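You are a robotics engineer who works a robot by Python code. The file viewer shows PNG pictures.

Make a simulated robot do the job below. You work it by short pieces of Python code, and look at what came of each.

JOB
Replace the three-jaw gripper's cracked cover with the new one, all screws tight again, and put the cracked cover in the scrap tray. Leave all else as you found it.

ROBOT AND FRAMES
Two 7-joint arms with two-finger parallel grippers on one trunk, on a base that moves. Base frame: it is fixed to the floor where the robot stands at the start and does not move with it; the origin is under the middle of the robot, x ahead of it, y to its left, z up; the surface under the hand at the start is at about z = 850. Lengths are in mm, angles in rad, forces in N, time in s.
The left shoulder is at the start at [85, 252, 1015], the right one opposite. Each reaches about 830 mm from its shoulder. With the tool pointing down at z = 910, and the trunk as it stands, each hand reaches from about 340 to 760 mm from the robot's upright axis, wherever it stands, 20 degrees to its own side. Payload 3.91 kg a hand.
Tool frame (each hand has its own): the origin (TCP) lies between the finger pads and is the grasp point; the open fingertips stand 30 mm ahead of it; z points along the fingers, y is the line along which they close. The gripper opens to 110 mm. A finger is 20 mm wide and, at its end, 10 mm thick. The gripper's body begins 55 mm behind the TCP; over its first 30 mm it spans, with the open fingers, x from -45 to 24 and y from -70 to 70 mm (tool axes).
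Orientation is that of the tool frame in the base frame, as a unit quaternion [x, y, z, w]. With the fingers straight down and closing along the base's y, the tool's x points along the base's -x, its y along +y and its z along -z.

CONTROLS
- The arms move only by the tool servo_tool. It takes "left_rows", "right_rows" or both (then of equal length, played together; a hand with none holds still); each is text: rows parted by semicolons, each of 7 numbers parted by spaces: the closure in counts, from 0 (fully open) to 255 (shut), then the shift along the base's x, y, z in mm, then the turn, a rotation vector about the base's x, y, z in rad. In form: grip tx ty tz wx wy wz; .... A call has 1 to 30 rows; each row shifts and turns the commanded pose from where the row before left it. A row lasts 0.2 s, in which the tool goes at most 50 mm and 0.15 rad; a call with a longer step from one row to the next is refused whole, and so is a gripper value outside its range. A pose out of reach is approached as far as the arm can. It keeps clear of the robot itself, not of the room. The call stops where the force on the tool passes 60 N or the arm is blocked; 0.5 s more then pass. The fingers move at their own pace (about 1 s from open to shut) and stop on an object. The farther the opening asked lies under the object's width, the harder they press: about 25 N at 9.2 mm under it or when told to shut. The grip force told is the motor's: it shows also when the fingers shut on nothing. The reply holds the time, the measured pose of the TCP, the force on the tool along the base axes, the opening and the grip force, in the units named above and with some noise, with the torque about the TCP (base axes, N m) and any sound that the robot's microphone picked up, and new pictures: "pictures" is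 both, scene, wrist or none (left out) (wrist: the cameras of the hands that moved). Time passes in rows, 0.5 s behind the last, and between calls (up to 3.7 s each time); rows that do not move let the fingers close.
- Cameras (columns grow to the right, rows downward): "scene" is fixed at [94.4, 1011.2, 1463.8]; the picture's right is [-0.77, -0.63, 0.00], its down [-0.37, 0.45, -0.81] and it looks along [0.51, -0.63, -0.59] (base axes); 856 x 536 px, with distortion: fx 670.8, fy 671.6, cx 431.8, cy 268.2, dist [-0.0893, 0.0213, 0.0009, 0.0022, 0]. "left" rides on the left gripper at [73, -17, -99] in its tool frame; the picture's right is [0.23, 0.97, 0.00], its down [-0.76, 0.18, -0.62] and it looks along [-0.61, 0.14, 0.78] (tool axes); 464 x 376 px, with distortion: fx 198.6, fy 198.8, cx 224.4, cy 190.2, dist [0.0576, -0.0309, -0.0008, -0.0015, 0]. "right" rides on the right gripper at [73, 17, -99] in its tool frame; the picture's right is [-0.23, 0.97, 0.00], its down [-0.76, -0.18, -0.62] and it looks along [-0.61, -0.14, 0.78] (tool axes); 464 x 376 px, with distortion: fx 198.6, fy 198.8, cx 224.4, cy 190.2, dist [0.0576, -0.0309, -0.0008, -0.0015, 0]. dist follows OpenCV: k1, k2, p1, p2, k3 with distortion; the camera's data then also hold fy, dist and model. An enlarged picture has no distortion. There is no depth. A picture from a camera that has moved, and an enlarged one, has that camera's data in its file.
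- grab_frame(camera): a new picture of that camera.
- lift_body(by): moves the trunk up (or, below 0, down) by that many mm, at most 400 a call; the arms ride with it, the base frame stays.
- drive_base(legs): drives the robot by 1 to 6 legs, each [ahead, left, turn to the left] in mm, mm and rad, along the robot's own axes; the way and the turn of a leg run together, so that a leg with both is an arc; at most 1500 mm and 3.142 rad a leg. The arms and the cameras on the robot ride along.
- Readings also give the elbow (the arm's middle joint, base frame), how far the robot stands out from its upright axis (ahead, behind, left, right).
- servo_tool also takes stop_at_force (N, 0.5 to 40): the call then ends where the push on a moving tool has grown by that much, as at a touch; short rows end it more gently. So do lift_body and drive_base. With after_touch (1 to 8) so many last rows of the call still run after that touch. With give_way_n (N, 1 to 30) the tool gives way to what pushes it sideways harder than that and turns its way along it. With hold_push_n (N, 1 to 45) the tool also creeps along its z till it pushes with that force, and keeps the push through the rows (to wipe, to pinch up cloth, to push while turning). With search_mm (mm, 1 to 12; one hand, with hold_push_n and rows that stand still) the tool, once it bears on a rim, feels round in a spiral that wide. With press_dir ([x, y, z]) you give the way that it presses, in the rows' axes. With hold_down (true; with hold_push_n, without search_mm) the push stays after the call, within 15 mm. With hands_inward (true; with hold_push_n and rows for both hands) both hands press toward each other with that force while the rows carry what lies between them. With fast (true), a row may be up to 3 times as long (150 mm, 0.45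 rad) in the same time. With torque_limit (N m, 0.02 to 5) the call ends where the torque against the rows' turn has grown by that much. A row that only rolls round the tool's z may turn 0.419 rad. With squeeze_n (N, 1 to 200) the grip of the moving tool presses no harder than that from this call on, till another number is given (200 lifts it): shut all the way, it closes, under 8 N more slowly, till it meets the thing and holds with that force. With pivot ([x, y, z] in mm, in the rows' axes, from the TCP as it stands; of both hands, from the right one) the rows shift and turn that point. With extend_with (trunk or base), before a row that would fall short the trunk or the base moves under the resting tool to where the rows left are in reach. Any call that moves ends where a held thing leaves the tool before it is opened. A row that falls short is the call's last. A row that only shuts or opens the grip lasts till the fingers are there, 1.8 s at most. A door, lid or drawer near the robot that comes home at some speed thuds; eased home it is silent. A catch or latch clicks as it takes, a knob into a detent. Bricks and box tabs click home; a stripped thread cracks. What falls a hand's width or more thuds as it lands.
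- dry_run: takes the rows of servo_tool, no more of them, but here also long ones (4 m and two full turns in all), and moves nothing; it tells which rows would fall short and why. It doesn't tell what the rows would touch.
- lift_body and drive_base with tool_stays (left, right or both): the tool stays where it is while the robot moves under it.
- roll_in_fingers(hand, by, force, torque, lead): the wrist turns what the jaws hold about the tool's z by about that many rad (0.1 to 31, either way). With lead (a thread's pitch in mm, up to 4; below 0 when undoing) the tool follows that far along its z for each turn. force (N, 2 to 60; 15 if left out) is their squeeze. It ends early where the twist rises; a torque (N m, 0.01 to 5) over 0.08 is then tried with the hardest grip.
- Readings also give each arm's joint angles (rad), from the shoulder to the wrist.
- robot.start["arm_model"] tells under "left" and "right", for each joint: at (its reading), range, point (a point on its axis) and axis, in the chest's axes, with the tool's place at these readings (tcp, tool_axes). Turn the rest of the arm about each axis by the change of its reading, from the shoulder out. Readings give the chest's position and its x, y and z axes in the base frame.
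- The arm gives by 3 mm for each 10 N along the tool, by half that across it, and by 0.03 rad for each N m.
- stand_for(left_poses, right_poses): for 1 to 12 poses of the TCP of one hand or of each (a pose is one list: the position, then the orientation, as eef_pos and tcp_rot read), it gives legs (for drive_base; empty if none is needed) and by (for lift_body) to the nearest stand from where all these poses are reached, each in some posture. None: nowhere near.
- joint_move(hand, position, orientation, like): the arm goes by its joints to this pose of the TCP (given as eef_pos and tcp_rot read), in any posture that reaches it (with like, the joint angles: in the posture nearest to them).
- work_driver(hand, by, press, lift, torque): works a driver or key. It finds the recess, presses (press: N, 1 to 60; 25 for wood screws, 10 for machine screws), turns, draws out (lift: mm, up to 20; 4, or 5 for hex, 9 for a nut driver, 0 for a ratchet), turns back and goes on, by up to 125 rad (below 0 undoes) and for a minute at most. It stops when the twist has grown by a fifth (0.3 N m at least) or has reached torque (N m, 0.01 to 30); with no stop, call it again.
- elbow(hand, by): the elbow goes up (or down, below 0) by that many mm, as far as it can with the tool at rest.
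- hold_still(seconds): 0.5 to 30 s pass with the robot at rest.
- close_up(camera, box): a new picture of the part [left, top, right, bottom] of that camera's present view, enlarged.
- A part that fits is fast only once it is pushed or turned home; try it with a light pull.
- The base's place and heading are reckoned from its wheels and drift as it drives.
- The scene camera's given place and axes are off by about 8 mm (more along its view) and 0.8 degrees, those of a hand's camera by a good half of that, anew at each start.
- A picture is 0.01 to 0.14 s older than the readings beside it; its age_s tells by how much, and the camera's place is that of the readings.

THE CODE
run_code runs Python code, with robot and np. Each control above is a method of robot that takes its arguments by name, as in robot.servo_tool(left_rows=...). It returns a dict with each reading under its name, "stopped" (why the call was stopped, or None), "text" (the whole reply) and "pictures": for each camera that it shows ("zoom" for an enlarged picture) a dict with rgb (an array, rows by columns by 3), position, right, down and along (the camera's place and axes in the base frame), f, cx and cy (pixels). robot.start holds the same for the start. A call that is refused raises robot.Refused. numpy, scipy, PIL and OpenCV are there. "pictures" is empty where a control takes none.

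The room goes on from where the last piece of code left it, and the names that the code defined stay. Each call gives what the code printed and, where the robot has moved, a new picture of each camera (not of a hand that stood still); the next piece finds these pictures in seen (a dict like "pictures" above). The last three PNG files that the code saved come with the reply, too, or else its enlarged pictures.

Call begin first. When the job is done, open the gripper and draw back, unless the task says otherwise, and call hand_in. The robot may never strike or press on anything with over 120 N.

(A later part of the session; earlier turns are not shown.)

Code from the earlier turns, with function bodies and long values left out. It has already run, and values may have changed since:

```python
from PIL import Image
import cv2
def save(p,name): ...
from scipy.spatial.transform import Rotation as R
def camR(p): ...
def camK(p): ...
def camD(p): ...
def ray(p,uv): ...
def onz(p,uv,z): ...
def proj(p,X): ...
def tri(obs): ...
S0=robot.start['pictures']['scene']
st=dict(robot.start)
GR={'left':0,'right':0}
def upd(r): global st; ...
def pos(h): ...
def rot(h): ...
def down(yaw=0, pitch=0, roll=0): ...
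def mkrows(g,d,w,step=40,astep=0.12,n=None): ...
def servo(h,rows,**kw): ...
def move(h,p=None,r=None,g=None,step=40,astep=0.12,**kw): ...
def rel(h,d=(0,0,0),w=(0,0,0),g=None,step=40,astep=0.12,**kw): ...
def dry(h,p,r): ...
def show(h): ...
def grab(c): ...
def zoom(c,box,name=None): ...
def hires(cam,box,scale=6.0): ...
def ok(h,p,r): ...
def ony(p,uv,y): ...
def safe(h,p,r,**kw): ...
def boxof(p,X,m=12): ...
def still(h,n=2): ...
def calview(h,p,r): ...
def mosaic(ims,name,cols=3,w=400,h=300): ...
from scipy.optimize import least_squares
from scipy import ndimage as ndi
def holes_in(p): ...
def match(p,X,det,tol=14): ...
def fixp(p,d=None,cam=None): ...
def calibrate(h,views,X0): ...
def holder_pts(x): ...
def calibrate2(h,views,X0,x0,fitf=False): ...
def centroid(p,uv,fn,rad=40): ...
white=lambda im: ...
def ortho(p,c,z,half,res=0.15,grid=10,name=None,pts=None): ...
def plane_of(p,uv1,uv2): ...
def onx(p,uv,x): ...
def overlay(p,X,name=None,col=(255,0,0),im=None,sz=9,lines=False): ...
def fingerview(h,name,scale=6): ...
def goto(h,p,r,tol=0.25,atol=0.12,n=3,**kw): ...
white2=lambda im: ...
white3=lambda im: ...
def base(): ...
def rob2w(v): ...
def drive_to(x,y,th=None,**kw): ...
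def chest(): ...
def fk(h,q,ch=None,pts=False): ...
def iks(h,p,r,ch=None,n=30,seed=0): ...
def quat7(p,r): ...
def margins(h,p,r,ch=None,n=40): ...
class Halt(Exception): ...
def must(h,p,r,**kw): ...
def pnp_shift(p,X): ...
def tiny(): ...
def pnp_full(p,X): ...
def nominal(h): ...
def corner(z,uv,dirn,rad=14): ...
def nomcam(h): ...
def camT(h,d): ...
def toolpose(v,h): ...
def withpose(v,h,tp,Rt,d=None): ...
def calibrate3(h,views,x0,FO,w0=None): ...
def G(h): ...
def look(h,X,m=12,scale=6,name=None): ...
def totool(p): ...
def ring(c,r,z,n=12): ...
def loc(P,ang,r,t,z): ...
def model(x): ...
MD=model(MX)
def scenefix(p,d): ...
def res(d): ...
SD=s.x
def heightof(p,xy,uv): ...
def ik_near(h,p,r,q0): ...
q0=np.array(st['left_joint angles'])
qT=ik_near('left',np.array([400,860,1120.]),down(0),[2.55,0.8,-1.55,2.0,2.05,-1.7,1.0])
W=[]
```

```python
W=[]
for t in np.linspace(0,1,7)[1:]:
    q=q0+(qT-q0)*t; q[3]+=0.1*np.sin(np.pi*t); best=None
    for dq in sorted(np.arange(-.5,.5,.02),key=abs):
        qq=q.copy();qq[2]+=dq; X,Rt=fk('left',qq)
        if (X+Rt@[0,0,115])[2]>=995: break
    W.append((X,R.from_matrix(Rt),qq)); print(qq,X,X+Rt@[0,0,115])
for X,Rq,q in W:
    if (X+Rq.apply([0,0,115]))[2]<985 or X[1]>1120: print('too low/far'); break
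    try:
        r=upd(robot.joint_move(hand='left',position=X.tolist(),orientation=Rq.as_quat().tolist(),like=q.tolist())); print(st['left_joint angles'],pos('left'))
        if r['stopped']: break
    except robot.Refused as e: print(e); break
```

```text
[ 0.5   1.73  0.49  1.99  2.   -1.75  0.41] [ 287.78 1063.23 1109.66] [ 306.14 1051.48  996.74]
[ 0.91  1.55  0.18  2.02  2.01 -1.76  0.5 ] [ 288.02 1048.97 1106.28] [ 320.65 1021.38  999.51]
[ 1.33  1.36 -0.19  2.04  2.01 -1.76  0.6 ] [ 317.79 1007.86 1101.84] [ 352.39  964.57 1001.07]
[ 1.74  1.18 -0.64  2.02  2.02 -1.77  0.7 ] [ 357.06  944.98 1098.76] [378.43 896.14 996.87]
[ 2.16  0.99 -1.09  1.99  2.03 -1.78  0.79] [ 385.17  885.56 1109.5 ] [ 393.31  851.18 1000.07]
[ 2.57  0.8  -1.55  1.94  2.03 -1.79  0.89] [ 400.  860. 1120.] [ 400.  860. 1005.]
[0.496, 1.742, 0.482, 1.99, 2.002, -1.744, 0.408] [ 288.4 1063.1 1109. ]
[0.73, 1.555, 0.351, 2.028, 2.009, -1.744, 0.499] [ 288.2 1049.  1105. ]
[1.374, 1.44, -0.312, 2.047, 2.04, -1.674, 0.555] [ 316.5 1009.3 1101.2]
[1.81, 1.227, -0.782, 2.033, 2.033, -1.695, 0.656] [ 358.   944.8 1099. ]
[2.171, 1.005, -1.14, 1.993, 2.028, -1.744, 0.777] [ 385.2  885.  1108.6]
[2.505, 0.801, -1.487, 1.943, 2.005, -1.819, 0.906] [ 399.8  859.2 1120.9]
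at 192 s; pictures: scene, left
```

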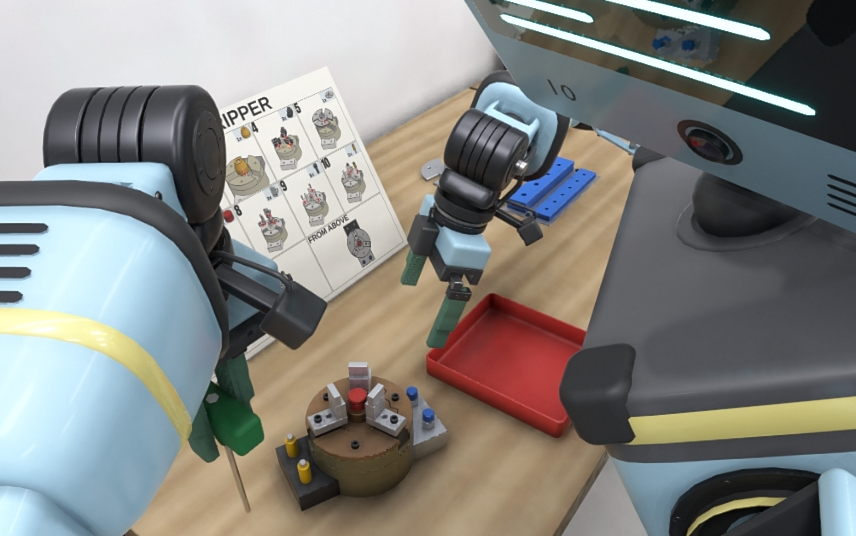

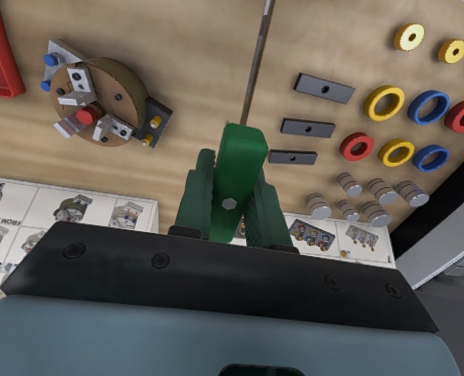

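```python
KV=[];ims=[]
for yaw in (0,90,-90):
    if yaw==-90: must('left',None or pos('left'),down(0))
    must('left',[410,830,1100],down(yaw)); still('left')
    tipw=pos('left')+rot('left').apply([0,0,113])
    kl=look('left',[tipw],10,6)
    c=proj(scenefix(S0,SD),tipw+[0,0,20])[0]; z=zoom('scene',[c[0]-71,c[1]-45,c[0]+72,c[1]+45]); z=scenefix(z,SD)
    KV.append((kl,z)); ims.append(z['rgb'][:,250:600]); print(st['left_joint angles'])
Image.fromarray(np.hstack(ims)).save('a.png')
Image.fromarray(cv2.resize(np.hstack([k[0]['rgb'][130:250,170:290] for k in KV]),None,fx=3,fy=3,interpolation=cv2.INTER_CUBIC)).save('b.png')
```

```text
[2.487, 0.735, -1.524, 1.96, 1.984, -1.745, 0.977]
[2.628, 0.726, -1.714, 1.951, 2.047, -1.635, 2.484]
[2.363, 0.728, -1.396, 1.965, 1.929, -1.813, -0.564]
at 203 s; pictures: scene, left, a.png, b.png
```

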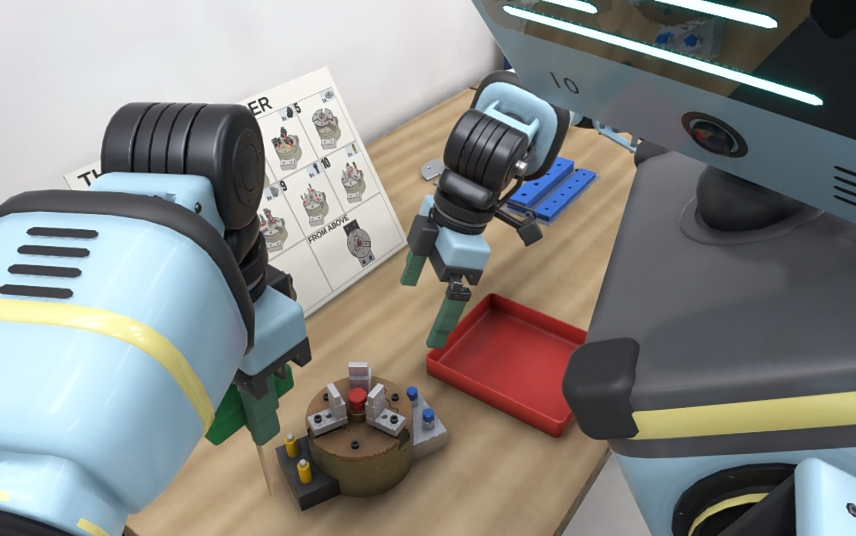

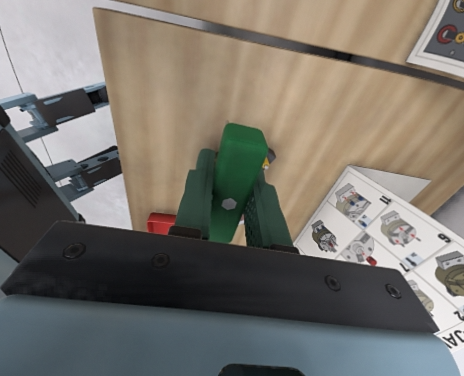

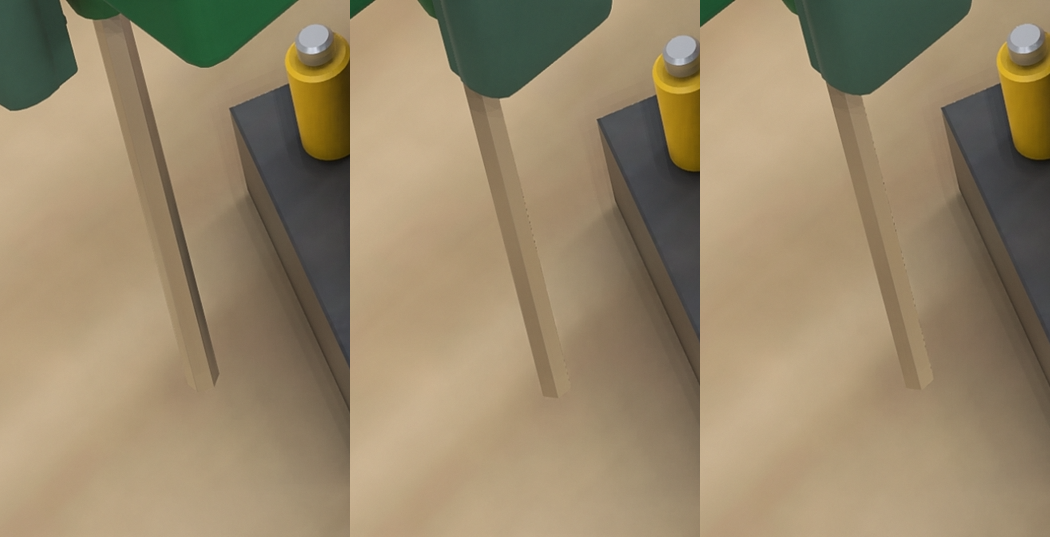

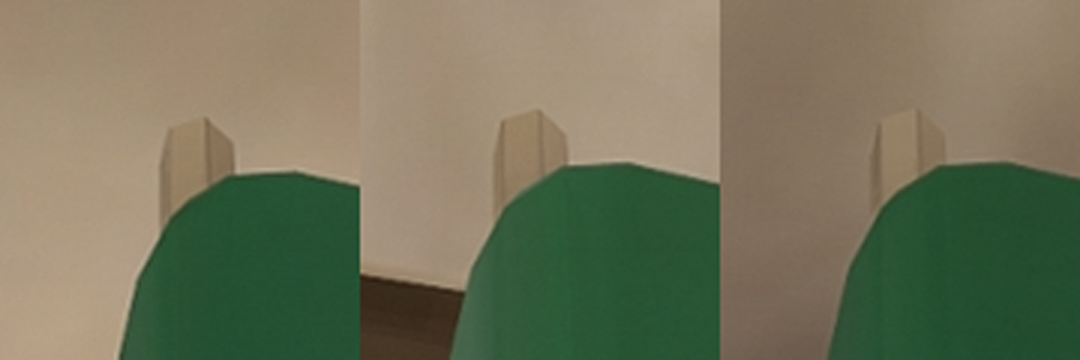

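```python
su=[(454,381),(455,389),(468,380)]
def res(x):
    out=[(proj(totool(KV[0][0]),x[:3])[0]-(235.5,181.3))/0.7]
    for (kl,z),uv in zip(KV,su): out.append((proj(z,kl['tp']+kl['tq'].apply(x[:3])+x[3:6])[0]-uv)/3.5)
    out.append(x[3:6]/0.8); return np.concatenate(out)
s=least_squares(res,[0,0,113,0,0,0]); print(s.x,s.fun)
for L in (108,110,112,114,116): print(onz(totool(KV[0][0]),(235.5,181.3),L))
kk=look('left',[pos('left')+rot('left').apply([0,0,-10])],10,6,'a.png')
m=centroid(kk,(232,190),white3); print(onz(totool(kk),m,-10.3))
```

```text
[ -0.82   0.04 120.68  -0.38  -0.13  -0.2 ] [-0.19 -0.11 -0.33  0.29  0.11  0.   -0.09 -0.49 -0.48 -0.16 -0.25]
[  3.58  -1.09 108.  ]
[  2.88  -0.91 110.  ]
[  2.19  -0.72 112.  ]
[  1.5   -0.54 114.  ]
[  0.8   -0.36 116.  ]
[  0.43  -0.79 -10.3 ]
at 203 s; pictures: a.png
```

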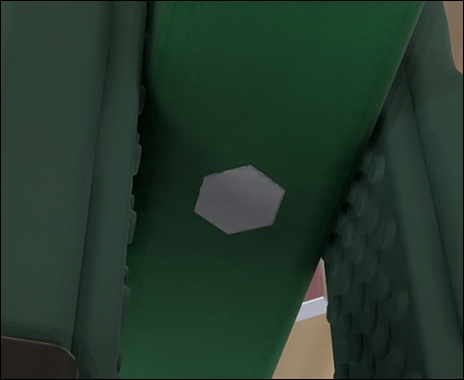

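```python
TIP=np.array([-0.7,0,120.7])
SCR={k:MD[k].copy() for k in('sA','sB','sC','c1','c2','c3')}
for k in SCR: SCR[k][2]=937.0 if k[0]=='s' else 921.8
PARKR=([480,400,1010],down(0))
must('right',*PARKR)
def key_over(X,yaw=-50,h=6):
    r=down(yaw); p=np.array(X)+[0,0,h]-r.apply(TIP)
    hi=max(pos('left')[2],1105)
    if pos('left')[2]<1100: must('left',np.r_[pos('left')[:2],1105],rot('left'))
    must('left',np.r_[p[:2],1105],r); still('left')
    return p,r
def key_down(p,r):
    # average the noisy readings by taking the camera-derived pose too
    g=G('left'); d=p-g['tp']
    o=rel('left',d,(r*g['tq'].inv()).as_rotvec(),step=12,stop_at_force=6); still('left'); return o
def key_look(X,name='a.png'):
    H=look('left',[X,pos('left')+rot('left').apply(TIP)],22,6); im=H['rgb'].copy()
    Ht=totool(H); zt=H['tp'][2]-X[2]
    overlay(Ht,ring(TIP,4.25,zt,24),im=im,lines=True); Image.fromarray(im).save(name); return H
p,r=key_over(SCR['sB']); key_down(p,r); show('left'); print(p)
H=key_look(SCR['sB'])
```

```text
left pos [ 473.1  723.5 1064.9] rot err vs down [ -0.12   0.24 -49.8 ] F [1.2, -0.1, 0.0] T [-0.03, 0.01, 0.02] gap 21.6 gf 25.0 q [2.426, 0.375, -1.555, 1.735, 1.918, -1.662, 0.209]
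[ 471.42  723.43 1063.7 ]
at 211 s; pictures: scene, right, left, a.png
```

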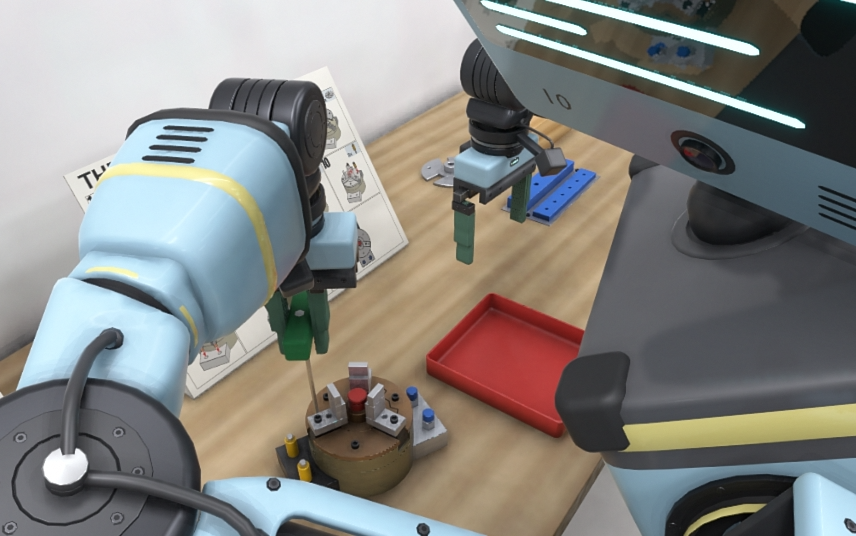

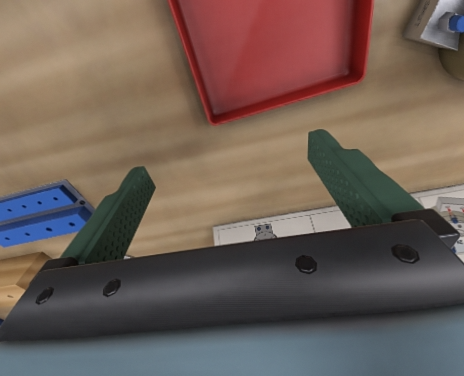

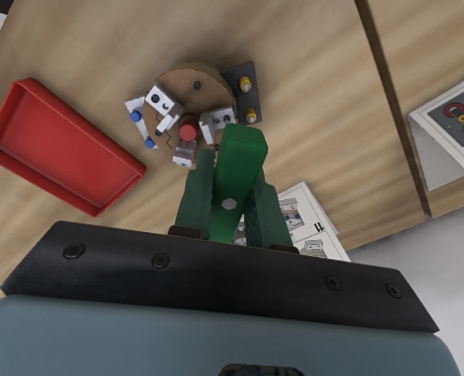

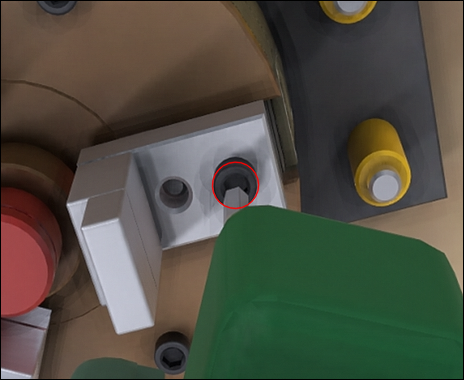

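```python
r=upd(robot.work_driver(hand='left',by=-1.6,press=10,lift=5)); print(r['text'])
Sa2=hires('scene',[290,352,432,441],6); save(Sa2,'a.png')
```

```text
time_s: 238.9
left_eef_pos: [471.6, 723.6, 1054.0]
left_tcp_rot: [-0.378, 0.926, -0.004, 0.001]
left_wrist_force: [0.2, 0.1, -0.2]
left_ft_torque: [0.05, 0.01, 0.0]
left_finger_gap: 21.6
left_finger_force: 24.0
left_joint angles: [2.445, 0.387, -1.595, 1.761, 1.922, -1.609, 1.854]
left_elbow: [303.6, 979.4, 1218.6]
right_eef_pos: [481.3, 399.4, 1011.2]
right_tcp_rot: [0.0, 1.0, 0.004, 0.001]
right_wrist_force: [0.0, -0.1, 1.2]
right_ft_torque: [-0.01, -0.02, 0.0]
right_finger_gap: 109.6
right_finger_force: 0.1
right_joint angles: [2.169, 1.094, -1.326, 2.313, -1.319, 1.773, -1.597]
right_elbow: [445.5, 102.3, 1131.1]
trunk travel left (down, up): [-371.0, 143.0]
robot x, y, heading: [54.4, 538.4, 0.3]
stands out: [503.0, 301.0, 408.0, 601.0]
chest position: [101.8, 555.3, 1115.9]
chest axes: [[0.8339, 0.256, -0.4889], [-0.2935, 0.956, 0.0], [0.4673, 0.1435, 0.8724]]
turned: -1.571
at 239 s; pictures: scene, left, a.png
```

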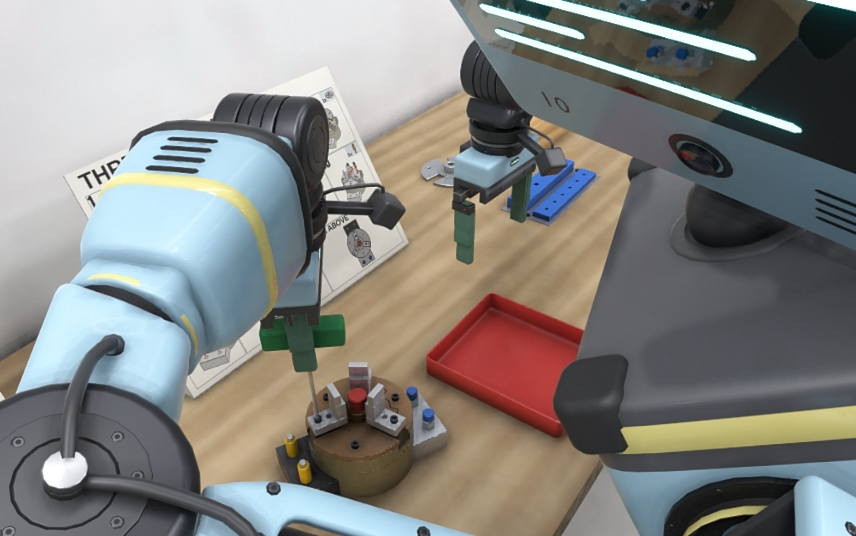

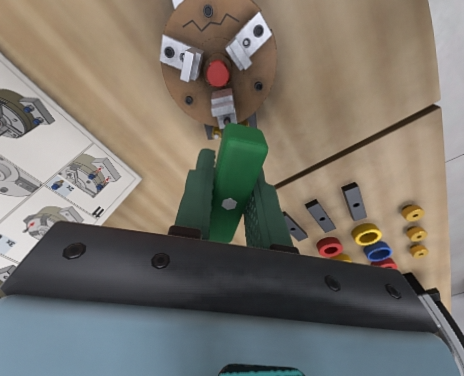

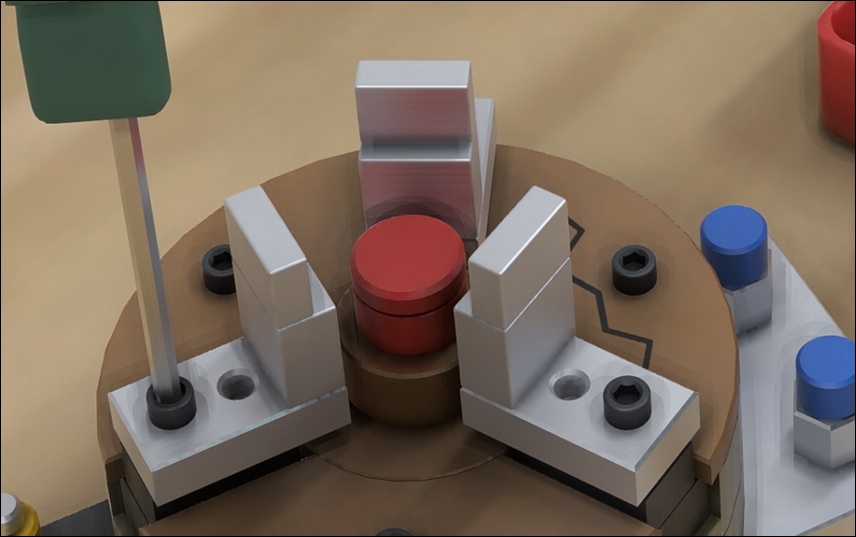

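```python
def extra(r):
    t=r['text'].split('\n'); i=[k for k,l in enumerate(t) if l.startswith('chest axes')][0]; return ' | '.join([t[0]]+t[i+1:])
def wd(by,press=10,lift=5,**kw):
    r=upd(robot.work_driver(hand='left',by=by,press=press,lift=lift,**kw)); print(extra(r)); 
    print(' tip',pos('left')+rot('left').apply(TIP),'lean',np.degrees(rot('left').apply([0,0,1])[:2]),'F',st['left_wrist_force'],'T',st['left_ft_torque'],'q7',st['left_joint angles'][6]); return r
r=wd(-12.6)
Sa2=hires('scene',[290,352,432,441],6); save(Sa2,'a.png')
```

```text
time_s: 275.6 | turned: -12.566
 tip [473.61 724.34 935.2 ] lean [-0.36  0.06] F [-0.3, 1.1, -0.7] T [-0.03, 0.02, -0.01] q7 1.401
at 276 s; pictures: scene, left, a.png
```

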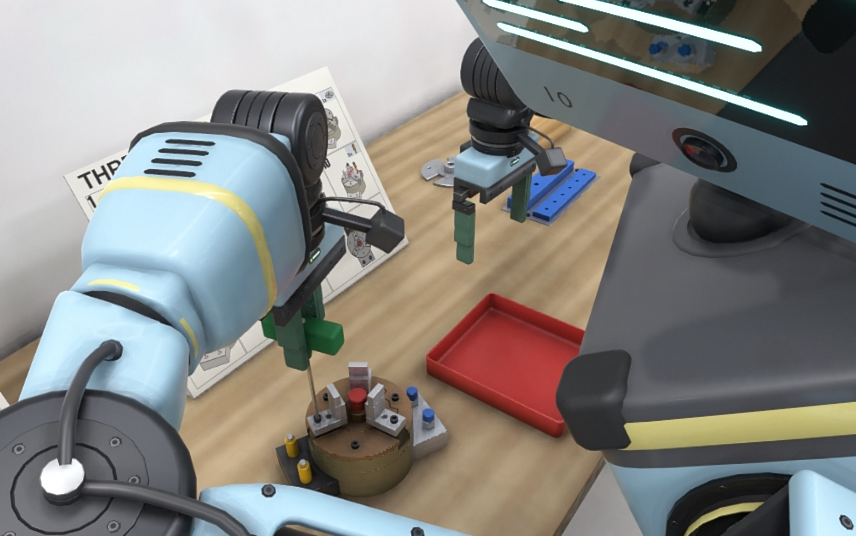

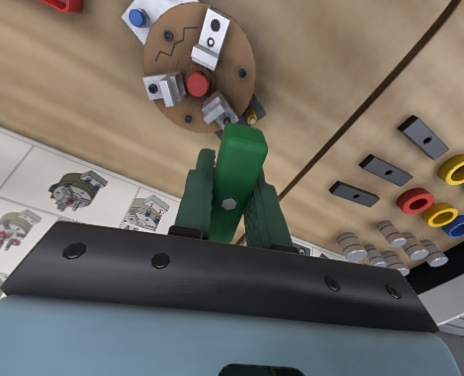

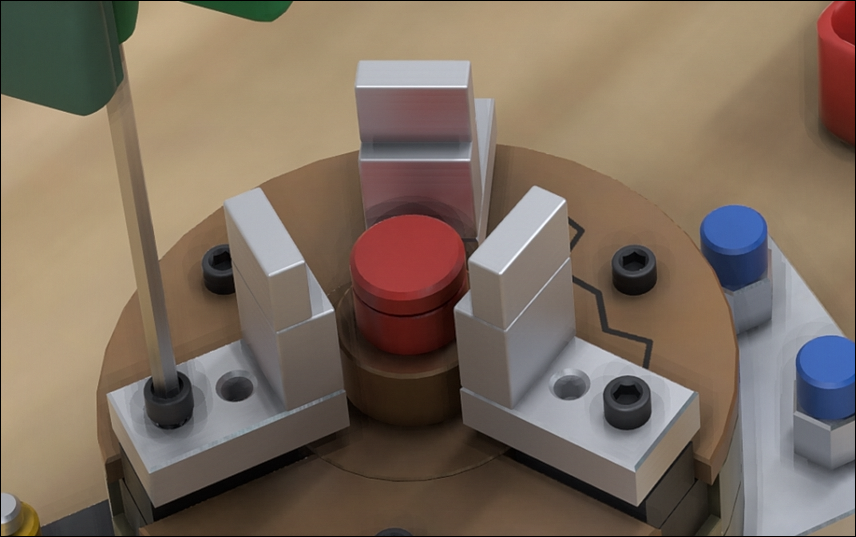

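```python
def sz(X,half=(36,30)):
    c=proj(scenefix(S0,SD),X)[0]; z=zoom('scene',[c[0]-71,c[1]-45,c[0]+72,c[1]+45]); return scenefix(z,SD)
def crop(p,X,w=70,h=90):
    c=np.round(proj(p,X)[0]).astype(int); im=np.pad(p['rgb'],((h,h),(w,w),(0,0))); return im[c[1]:c[1]+2*h,c[0]:c[0]+2*w].copy()
def ruler(p,X,z0,zs=range(0,16,2),w=70,h=90):
    im=p['rgb'].copy()
    for dz in zs:
        u=proj(p,[X[0],X[1],z0+dz])[0]; cv2.line(im,(int(u[0])+26,int(round(u[1]))),(int(u[0])+(40 if dz%10==0 else 33),int(round(u[1]))),(255,0,0),1)
    q=dict(p);q['rgb']=im; return crop(q,[X[0],X[1],z0+3],w,h)
ims=[ruler(sz(SCR['sB']),SCR['sB'],937)]
for by in (-18.85,-12.57):
    r=wd(by); ims.append(ruler(sz(SCR['sB']),SCR['sB'],937))
    if r['stopped']: break
Image.fromarray(cv2.resize(np.hstack(ims),None,fx=2,fy=2,interpolation=cv2.INTER_CUBIC)).save('a.png')
```

```text
time_s: 322.4 | turned: -15.917
 tip [473.73 723.01 943.4 ] lean [-0.22  0.35] F [0.3, 0.7, -1.0] T [0.0, -0.04, 0.01] q7 1.052
time_s: 368.1 | turned: -12.549
 tip [472.63 723.15 937.81] lean [-0.12  0.46] F [0.2, -0.4, -0.6] T [-0.05, -0.08, 0.02] q7 2.086
at 368 s; pictures: scene, left, a.png
```

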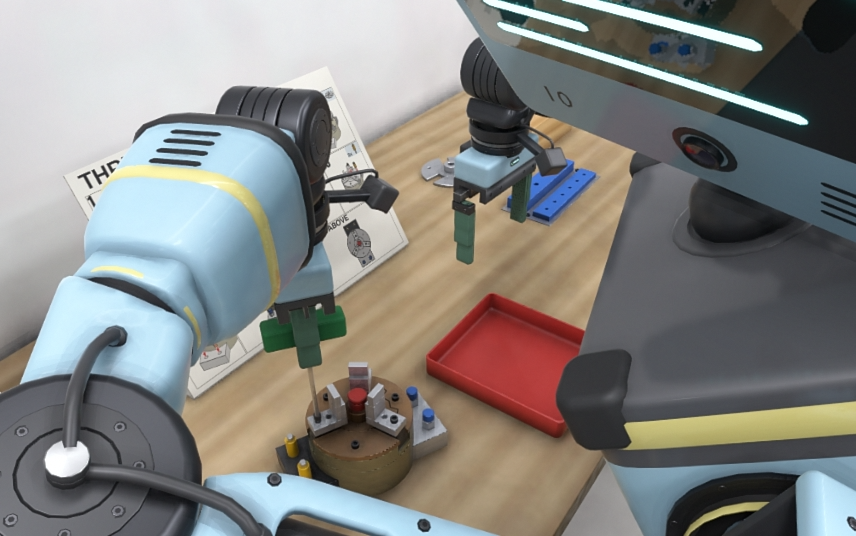

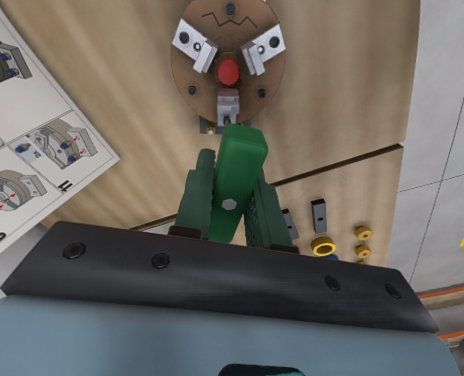

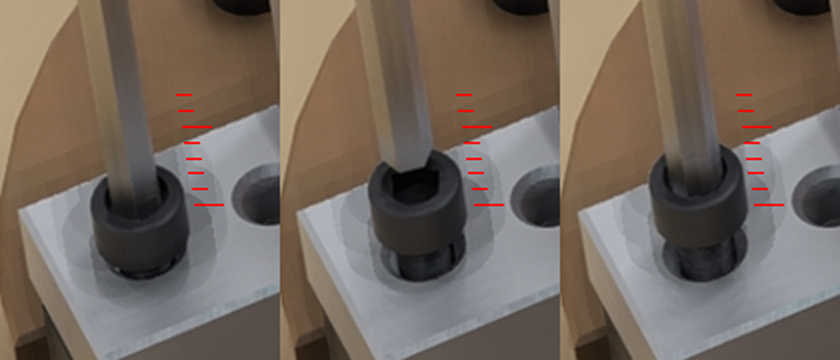

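```python
def key_up():
    rel('left',[0,0,12],step=4); 
    must('left',np.r_[pos('left')[:2],1105],rot('left'))
key_up()
im1=ruler(sz(SCR['sB']),SCR['sB'],937)
p,r=key_over(SCR['sA']); key_down(p,r); show('left'); print(p)
H=key_look(SCR['sA']); Image.fromarray(cv2.resize(im1,None,fx=2,fy=2,interpolation=cv2.INTER_CUBIC)).save('b.png')
```

```text
left pos [ 410.8  675.  1064.5] rot err vs down [  0.     0.35 -49.8 ] F [-1.1, 0.8, -0.3] T [-0.01, 0.03, 0.0] gap 21.6 gf 24.8 q [2.334, 0.323, -1.414, 1.937, 1.897, -1.703, 0.489]
[ 409.71  675.09 1063.7 ]
at 377 s; pictures: scene, left, a.png, b.png
```

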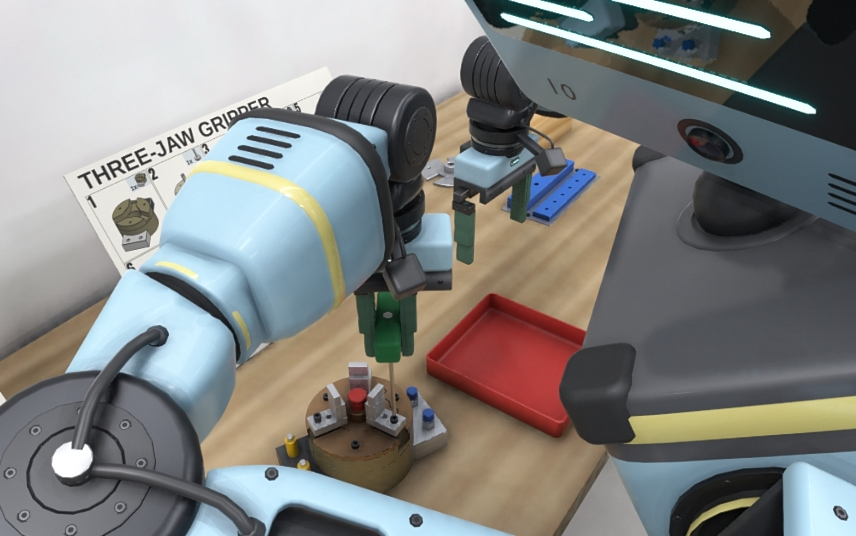

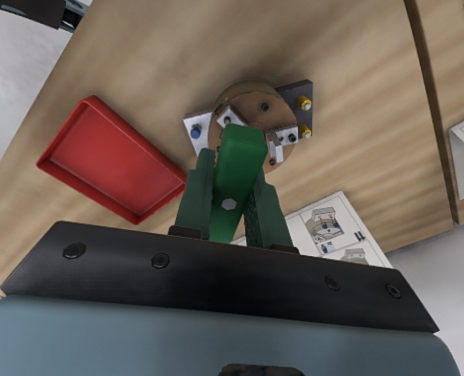

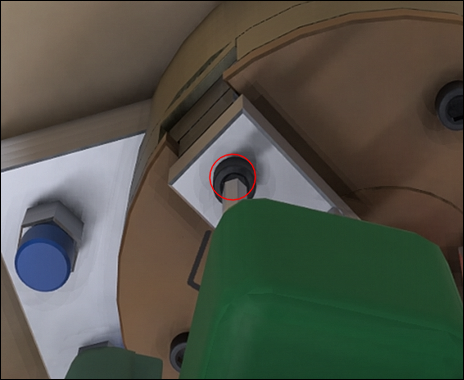

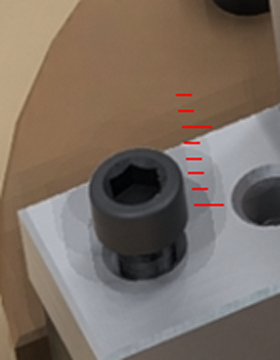

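```python
def yaw_of(r): 
    v=r.apply([0,1,0]); return np.degrees(np.arctan2(-v[0],v[1]))
def straighten():
    r=rot('left'); z=r.apply([0,0,1])
    if np.degrees(np.hypot(z[0],z[1]))>0.7:
        w=np.cross(z,[0,0,-1]); servo('left',mkrows(255,[0,0,0],w,n=2),pivot=r.apply(TIP).tolist())
def undo(k,total=41,z0=None):
    done=0;ims=[]; z0=SCR[k][2]
    for i in range(5):
        r=wd(-(total-done)); t=abs(r.get('turned',0)); done+=t; ims.append(ruler(sz(SCR[k]),SCR[k],z0))
        if r['stopped'] or t<1 or total-done<1: break
        straighten()
    print('turns',done/2/np.pi); Image.fromarray(cv2.resize(np.hstack(ims),None,fx=2,fy=2,interpolation=cv2.INTER_CUBIC)).save('a.png'); return done
undo('sA')
```

```text
time_s: 449.1 | turned: -1.239
 tip [410.87 675.51 938.2 ] lean [ 0.12 -0.2 ] F [-0.3, 0.4, -1.3] T [0.01, 0.02, -0.03] q7 2.431
time_s: 494.9 | turned: -17.453
 tip [410.06 677.03 939.4 ] lean [-0.15  0.06] F [-0.8, 0.4, -1.7] T [0.0, 0.01, 0.03] q7 2.128
time_s: 542.1 | turned: -15.917
 tip [411.74 674.74 942.8 ] lean [ 0.05 -0.22] F [-0.5, -0.5, -1.3] T [0.03, 0.01, -0.02] q7 1.784
time_s: 562.1 | turned: -6.37
 tip [411.83 675.63 942.1 ] lean [-0.3  -0.28] F [0.7, 0.3, -1.2] T [-0.01, 0.02, -0.01] q7 1.639
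turns 6.522010412962779
at 562 s; pictures: scene, left, a.png
```

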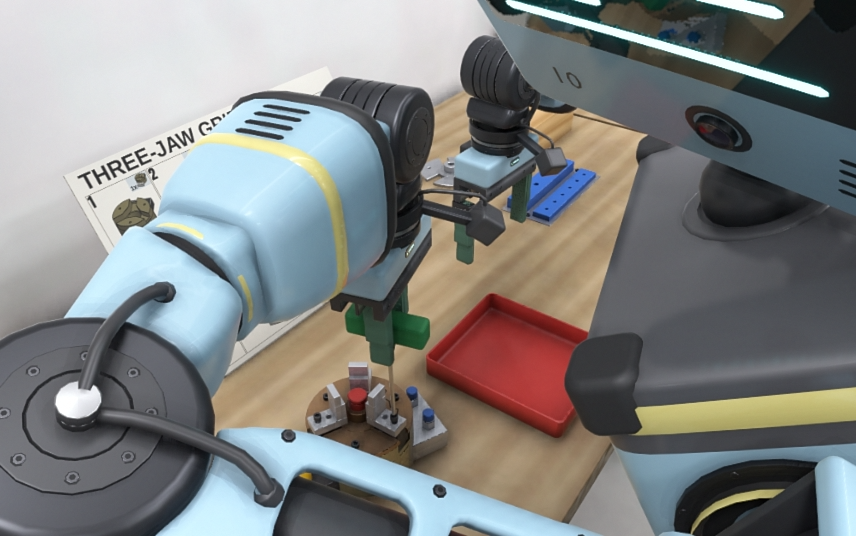

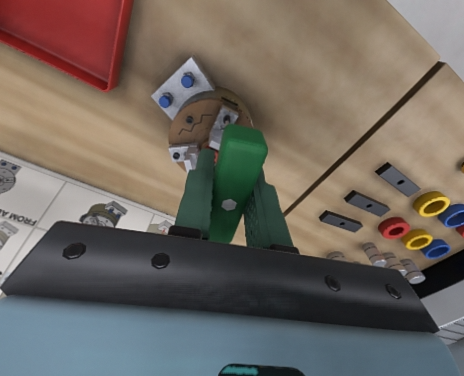

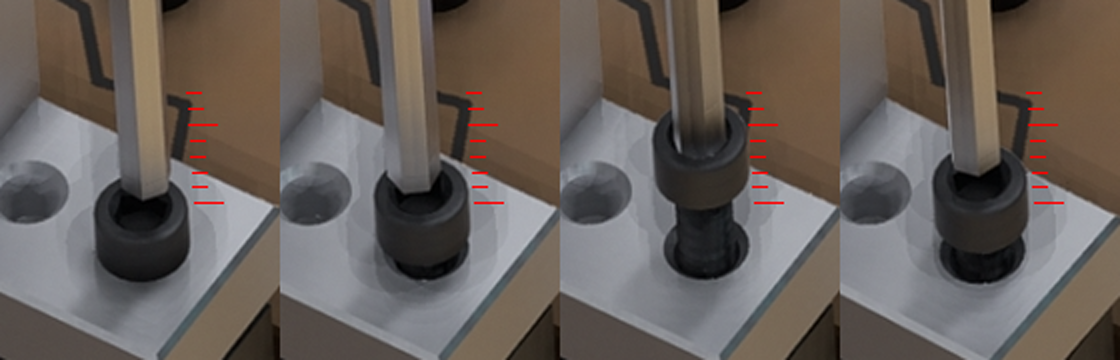

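```python
key_up()
im1=ruler(sz(SCR['sA']),SCR['sA'],937)
p,r=key_over(SCR['sC']); key_down(p,r); show('left'); print(p)
H=key_look(SCR['sC']); Image.fromarray(cv2.resize(im1,None,fx=2,fy=2,interpolation=cv2.INTER_CUBIC)).save('b.png')
```

```text
left pos [ 481.1  645.6 1065.9] rot err vs down [ -0.12   0.   -50.16] F [0.4, -0.7, -1.6] T [-0.02, 0.03, -0.02] gap 21.6 gf 25.0 q [2.304, 0.154, -1.424, 1.616, 1.813, -1.737, 0.328]
[ 482.43  645.81 1063.7 ]
at 570 s; pictures: scene, left, a.png, b.png
```

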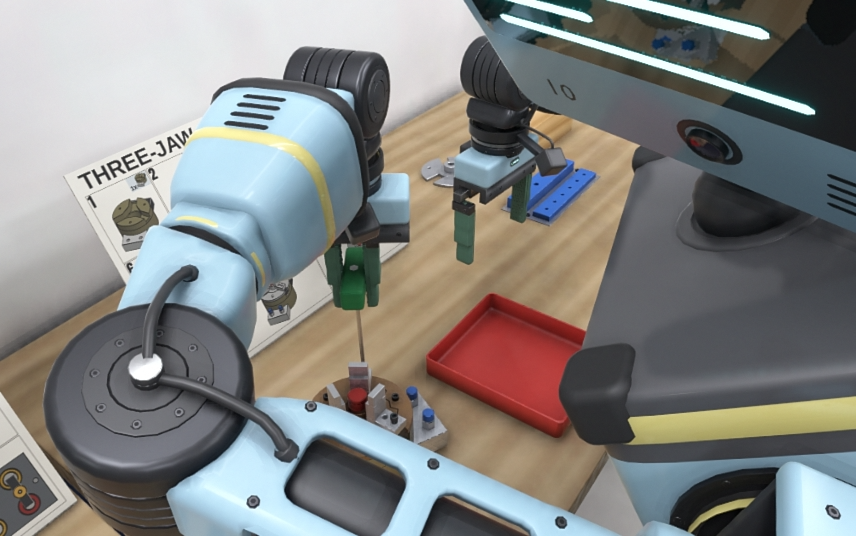

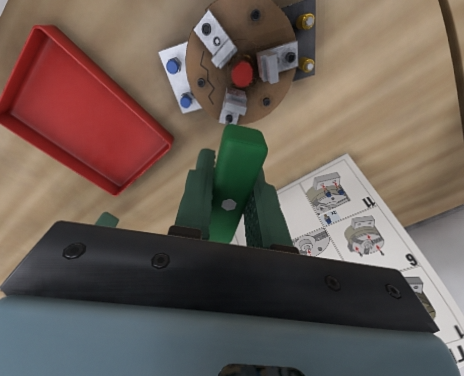

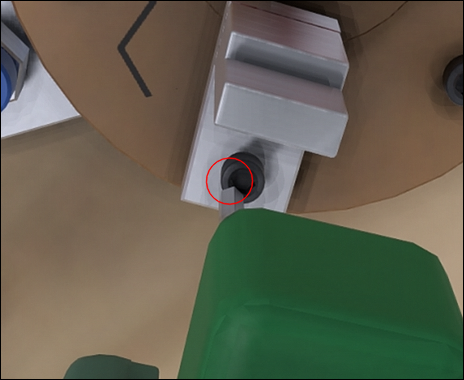

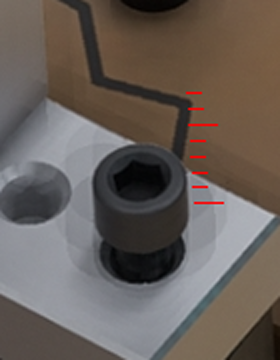

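```python
def hull_mask(p,X,r,hh):
    uv=proj(p,np.r_[ring(X,r,X[2],32),ring(X,r,X[2]-hh,32)]); m=np.zeros(p['rgb'].shape[:2],np.uint8)
    cv2.fillConvexPoly(m,cv2.convexHull(np.round(uv*16).astype(np.int32)),255,cv2.LINE_AA,4); return m.astype(np.float32)/255
def find_head(p,X,rng=4.5,r=4.25,hh=5,ignore=None):
    """X: guess of the head's top centre; returns refined X on the same z plane"""
    X=np.array(X,float); im=p['rgb'].astype(np.float32); v=np.log(im.max(2)+10)
    val=np.ones(v.shape,np.float32)
    green=(im[...,1]>im[...,0]+8)&(im[...,1]>im[...,2]+2); val[ndi.binary_dilation(green|(im.max(2)<3),iterations=3)]=0
    if ignore is not None: val[ignore>0]=0
    inn=hull_mask(p,X,r,hh)-hull_mask(p,X,r-0.9,hh); out=hull_mask(p,X,r+0.9,hh)-hull_mask(p,X,r,hh)
    c=proj(p,X)[0]; s=p['f']/((X-p['position'])@p['along']); R_=int(rng*s); W=int(11*s)
    def cut(a,w): 
        a=np.pad(a,w+2); x,y=int(c[0])+w+2,int(c[1])+w+2; return np.ascontiguousarray(a[y-w:y+w+1,x-w:x+w+1],np.float32)
    V=cut(v*val,W+R_);M=cut(val,W+R_)
    cc=lambda a,t: cv2.matchTemplate(a,cut(t,W),cv2.TM_CCORR)
    sc=cc(V,out)/(cc(M,out)+1e-3)-cc(V,inn)/(cc(M,inn)+1e-3)
    sc=cv2.resize(sc,None,fx=4,fy=4,interpolation=cv2.INTER_CUBIC); j=np.unravel_index(sc.argmax(),sc.shape)
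    d=(np.array([j[1],j[0]])+0.5)/4-0.5-R_
    return onz(p,c+d,X[2]),sc.max()
def key_mask(H):
    Ht=totool(H); uv=proj(Ht,np.r_[ring(TIP,3,TIP[2],12),ring(TIP,3,60,12)]); m=np.zeros(H['rgb'].shape[:2],np.uint8); cv2.fillConvexPoly(m,cv2.convexHull(np.round(uv).astype(np.int32)),255); return m
def key_aim(X,n=4,name='a.png'):
    for i in range(n):
        H=look('left',[X,pos('left')+rot('left').apply(TIP)],22,6)
        Y,sc=find_head(H,X,ignore=key_mask(H)); tip=H['tp']+H['tq'].apply(TIP); d=Y-tip
        print(' aim: offset',d,'score %.2f'%sc)
        if np.hypot(d[0],d[1])<0.7 or i==n-1: break
        rel('left',[d[0],d[1],0]); still('left')
    im=H['rgb'].copy(); overlay(H,ring(tip,4.25,X[2],24),im=im,lines=True); overlay(H,ring(Y,4.25,X[2],24),im=im,col=(0,255,255),lines=True)
    if name: Image.fromarray(im[90:270,130:330]).resize((400,360)).save(name)
    return d,sc
d,sc=key_aim(SCR['sC'])
```

```text
aim: offset [ 1.89  1.49 -7.52] score 0.56
 aim: offset [-0.23 -0.25 -7.61] score 0.61
at 571 s; pictures: scene, a.png
```

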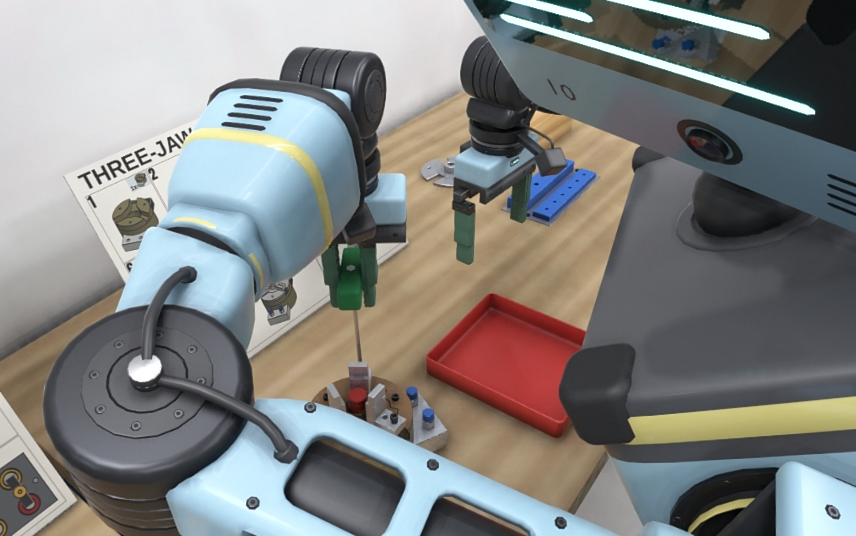

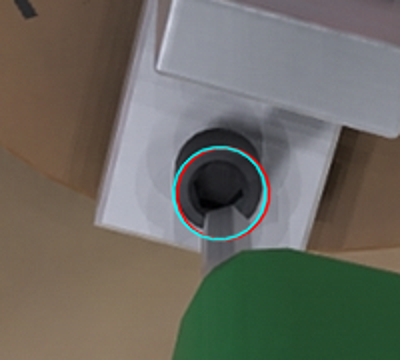

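```python
def undo(k,total=36.4):
    done=0
    for i in range(5):
        r=wd(-(total-done)); t=abs(r.get('turned',0)); done+=t
        if r['stopped'] or t<0.5 or total-done<1: break
        straighten()
    print('turns',done/2/np.pi); return done
undo('sC')
rel('left',[0,0,8],step=3); still('left')
H=look('left',[SCR['sC']],22,6,'a.png')
```

```text
time_s: 629.8 | turned: -10.367
 tip [482.92 648.12 943.4 ] lean [-0.11  0.2 ] F [-0.7, -0.4, -0.9] T [0.03, 0.01, 0.01] q7 2.204
time_s: 686.5 | turned: -21.171
 tip [484.02 646.53 946.2 ] lean [0.18 0.18] F [0.1, 0.3, -0.8] T [0.0, 0.02, 0.02] q7 1.861
time_s: 705.5 | turned: -4.835
 tip [484.24 645.86 937.4 ] lean [ 0.12 -0.2 ] F [-0.3, -1.1, -1.1] T [-0.01, 0.05, 0.04] q7 -0.833
turns 5.788942745081509
at 707 s; pictures: scene, left, a.png
```

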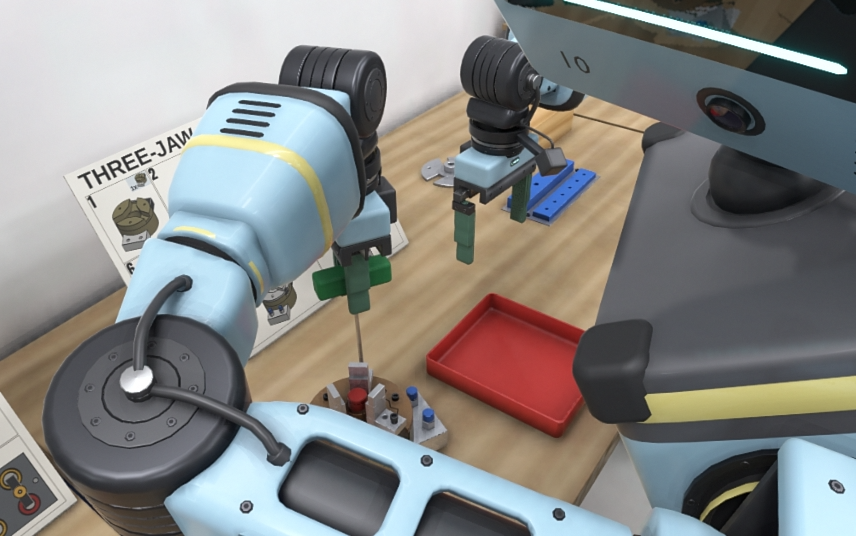

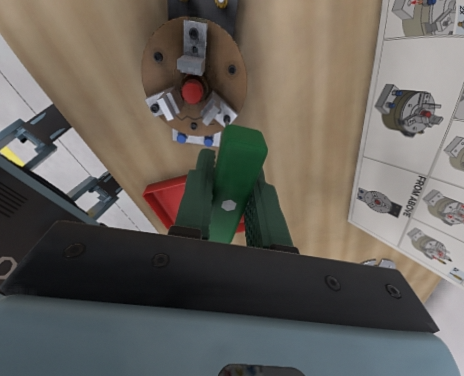

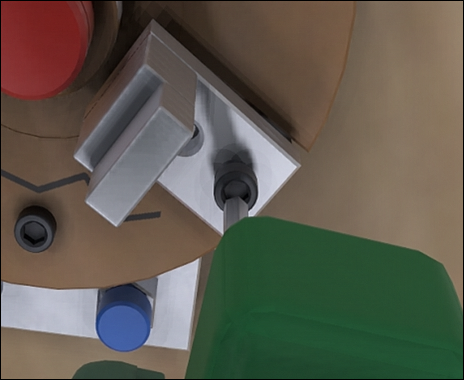

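```python
must('left',np.r_[pos('left')[:2],1105],rot('left'))
PARKL=([385,890,1095],down(-50))
def park_left():
    must('left',[440,760,1105],down(-50)); must('left',*PARKL)
park_left(); print(st['left_joint angles'])
def gapc(mm): return int(round(255*(1-mm/110)))
def turn_to(h,p,yaw,cur):
    """go to p, unwinding yaw from cur in steps under 120 deg"""
    n=int(np.ceil(abs(yaw-cur)/110)) or 1; p0=pos(h)
    for i in range(1,n+1): must(h,p0+(np.array(p)-p0)*i/n,down(cur+(yaw-cur)*i/n))
YAW={'right':0}
def rgo(p,yaw=None,g=None):
    if g is not None: GR['right']=g
    if yaw is None: yaw=YAW['right']
    turn_to('right',p,yaw,YAW['right']); YAW['right']=yaw
JY={'A':8,'B':-112,'C':-232}
X=SCR['sA']+[0,0,4]
rgo([450,600,1020],8,g=gapc(18)); rgo([X[0],X[1],1010]); 
def level(h,r):
    g=G(h); return (r*g['tq'].inv()).as_rotvec(),g
w,g=level('right',down(8)); rel('right',np.r_[X[:2],985]-g['tp'],w,step=12); still('right')
H=look('right',[X],25,6); Y,sc=find_head(H,X); print(Y,sc,H['tp'])
overlay(H,ring(Y,4.25,Y[2],24),'a.png',lines=True)
Sa2=hires('scene',[290,352,432,441],6); save(Sa2,'b.png')
```

```text
[2.471, 0.92, -1.52, 2.026, 1.963, -1.789, -0.017]
[409.81 675.32 941.  ] 0.43260798 [409.11 675.57 984.59]
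at 717 s; pictures: scene, right, left, a.png, b.png
```

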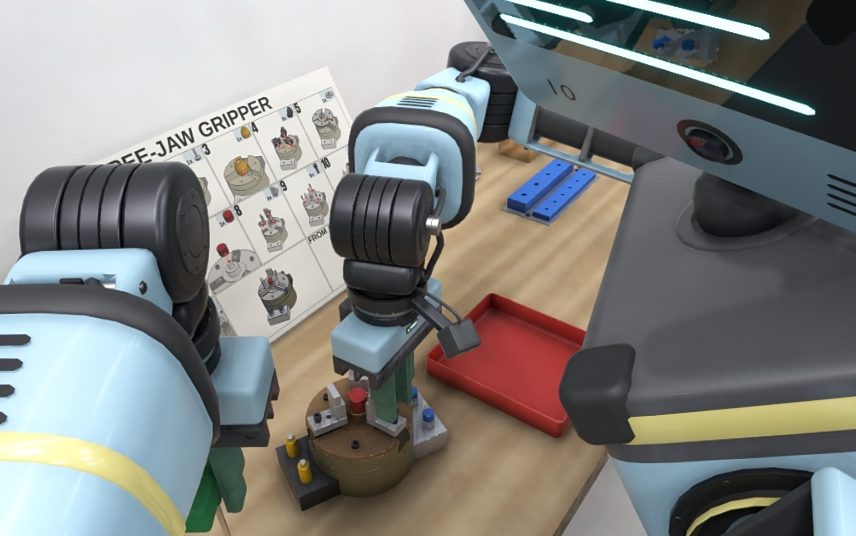

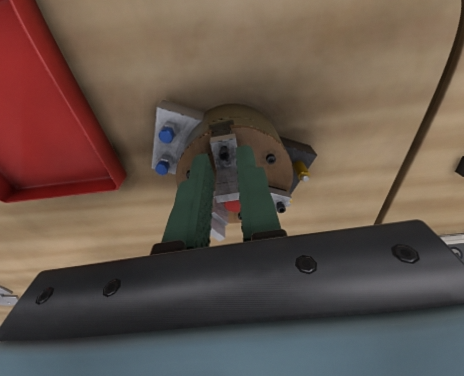

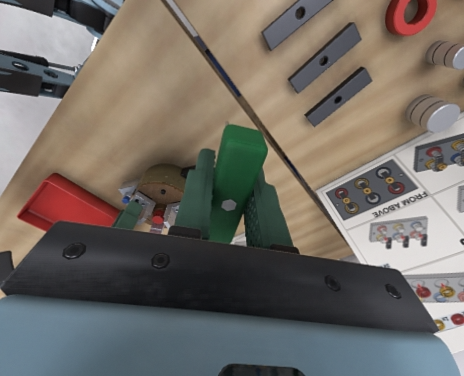

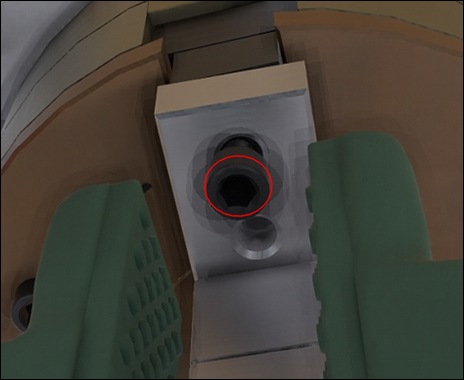

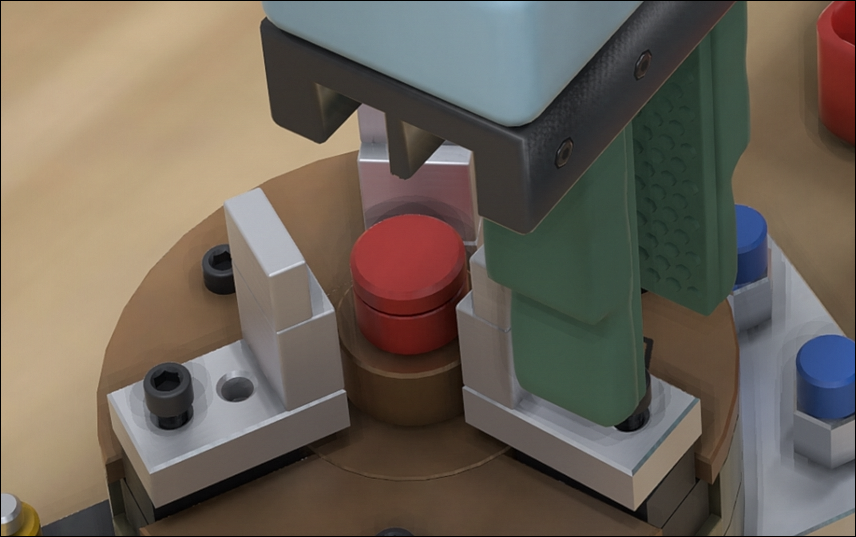

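```python
def center_on(X,ztcp,tol=0.6,n=4,finder=None,name='a.png',m=25):
    finder=finder or find_head
    for i in range(n):
        H=look('right',[X],m,6); Y,sc=finder(H,X); d=np.r_[Y[:2],ztcp]-H['tp']
        print(' off',d,'score %.2f'%sc)
        if (np.hypot(d[0],d[1])<tol and abs(d[2])<1.0) or i==n-1: break
        w=(down(YAW['right'])*H['tq'].inv()).as_rotvec() if np.linalg.norm(d)>5 else (0,0,0)
        o=rel('right',d,w,step=5,stop_at_force=5); still('right')
        if o['stopped']: raise Halt('touch')
    if name: overlay(H,ring(Y,4.25,Y[2],24),name,lines=True)
    return H,Y,d
def grip(g,sq=200,n=2):
    GR['right']=g; return servo('right',['%d 0 0 0 0 0 0'%g]*n,squeeze_n=sq)
H,Y,d=center_on(X,964.5)
grip(255,20); show('right')
o=rel('right',[0,0,6],step=1.5,stop_at_force=6); show('right')
H=look('right',[X],25,6,'b.png')
```

```text
off [  0.66  -0.28 -20.09] score 0.43
 off [-0.95  0.39 -0.41] score 0.45
 off [-0.06  0.3   1.47] score 0.44
 off [-0.63 -0.31 -0.5 ] score 0.46
right pos [408.7 674.5 964.7] rot err vs down [ 0.   -0.11  8.15] F [-0.4, 0.1, 0.9] T [0.0, -0.03, 0.0] gap 7.2 gf 21.1 q [2.232, 0.187, -1.578, 1.913, -1.422, 1.541, -1.26]
STOPPED: stopped in row 3 (right hand): the force on the tool changed by as much as was asked; the commanded pose now lies on the row's line, as far along as the tool got
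right pos [409.6 674.8 964.9] rot err vs down [ 0.   -0.11  8.15] F [0.0, 0.4, -0.3] T [-0.01, 0.02, 0.03] gap 7.2 gf 20.0 q [2.232, 0.185, -1.578, 1.909, -1.422, 1.543, -1.264]
at 723 s; pictures: scene, right, a.png, b.png
```

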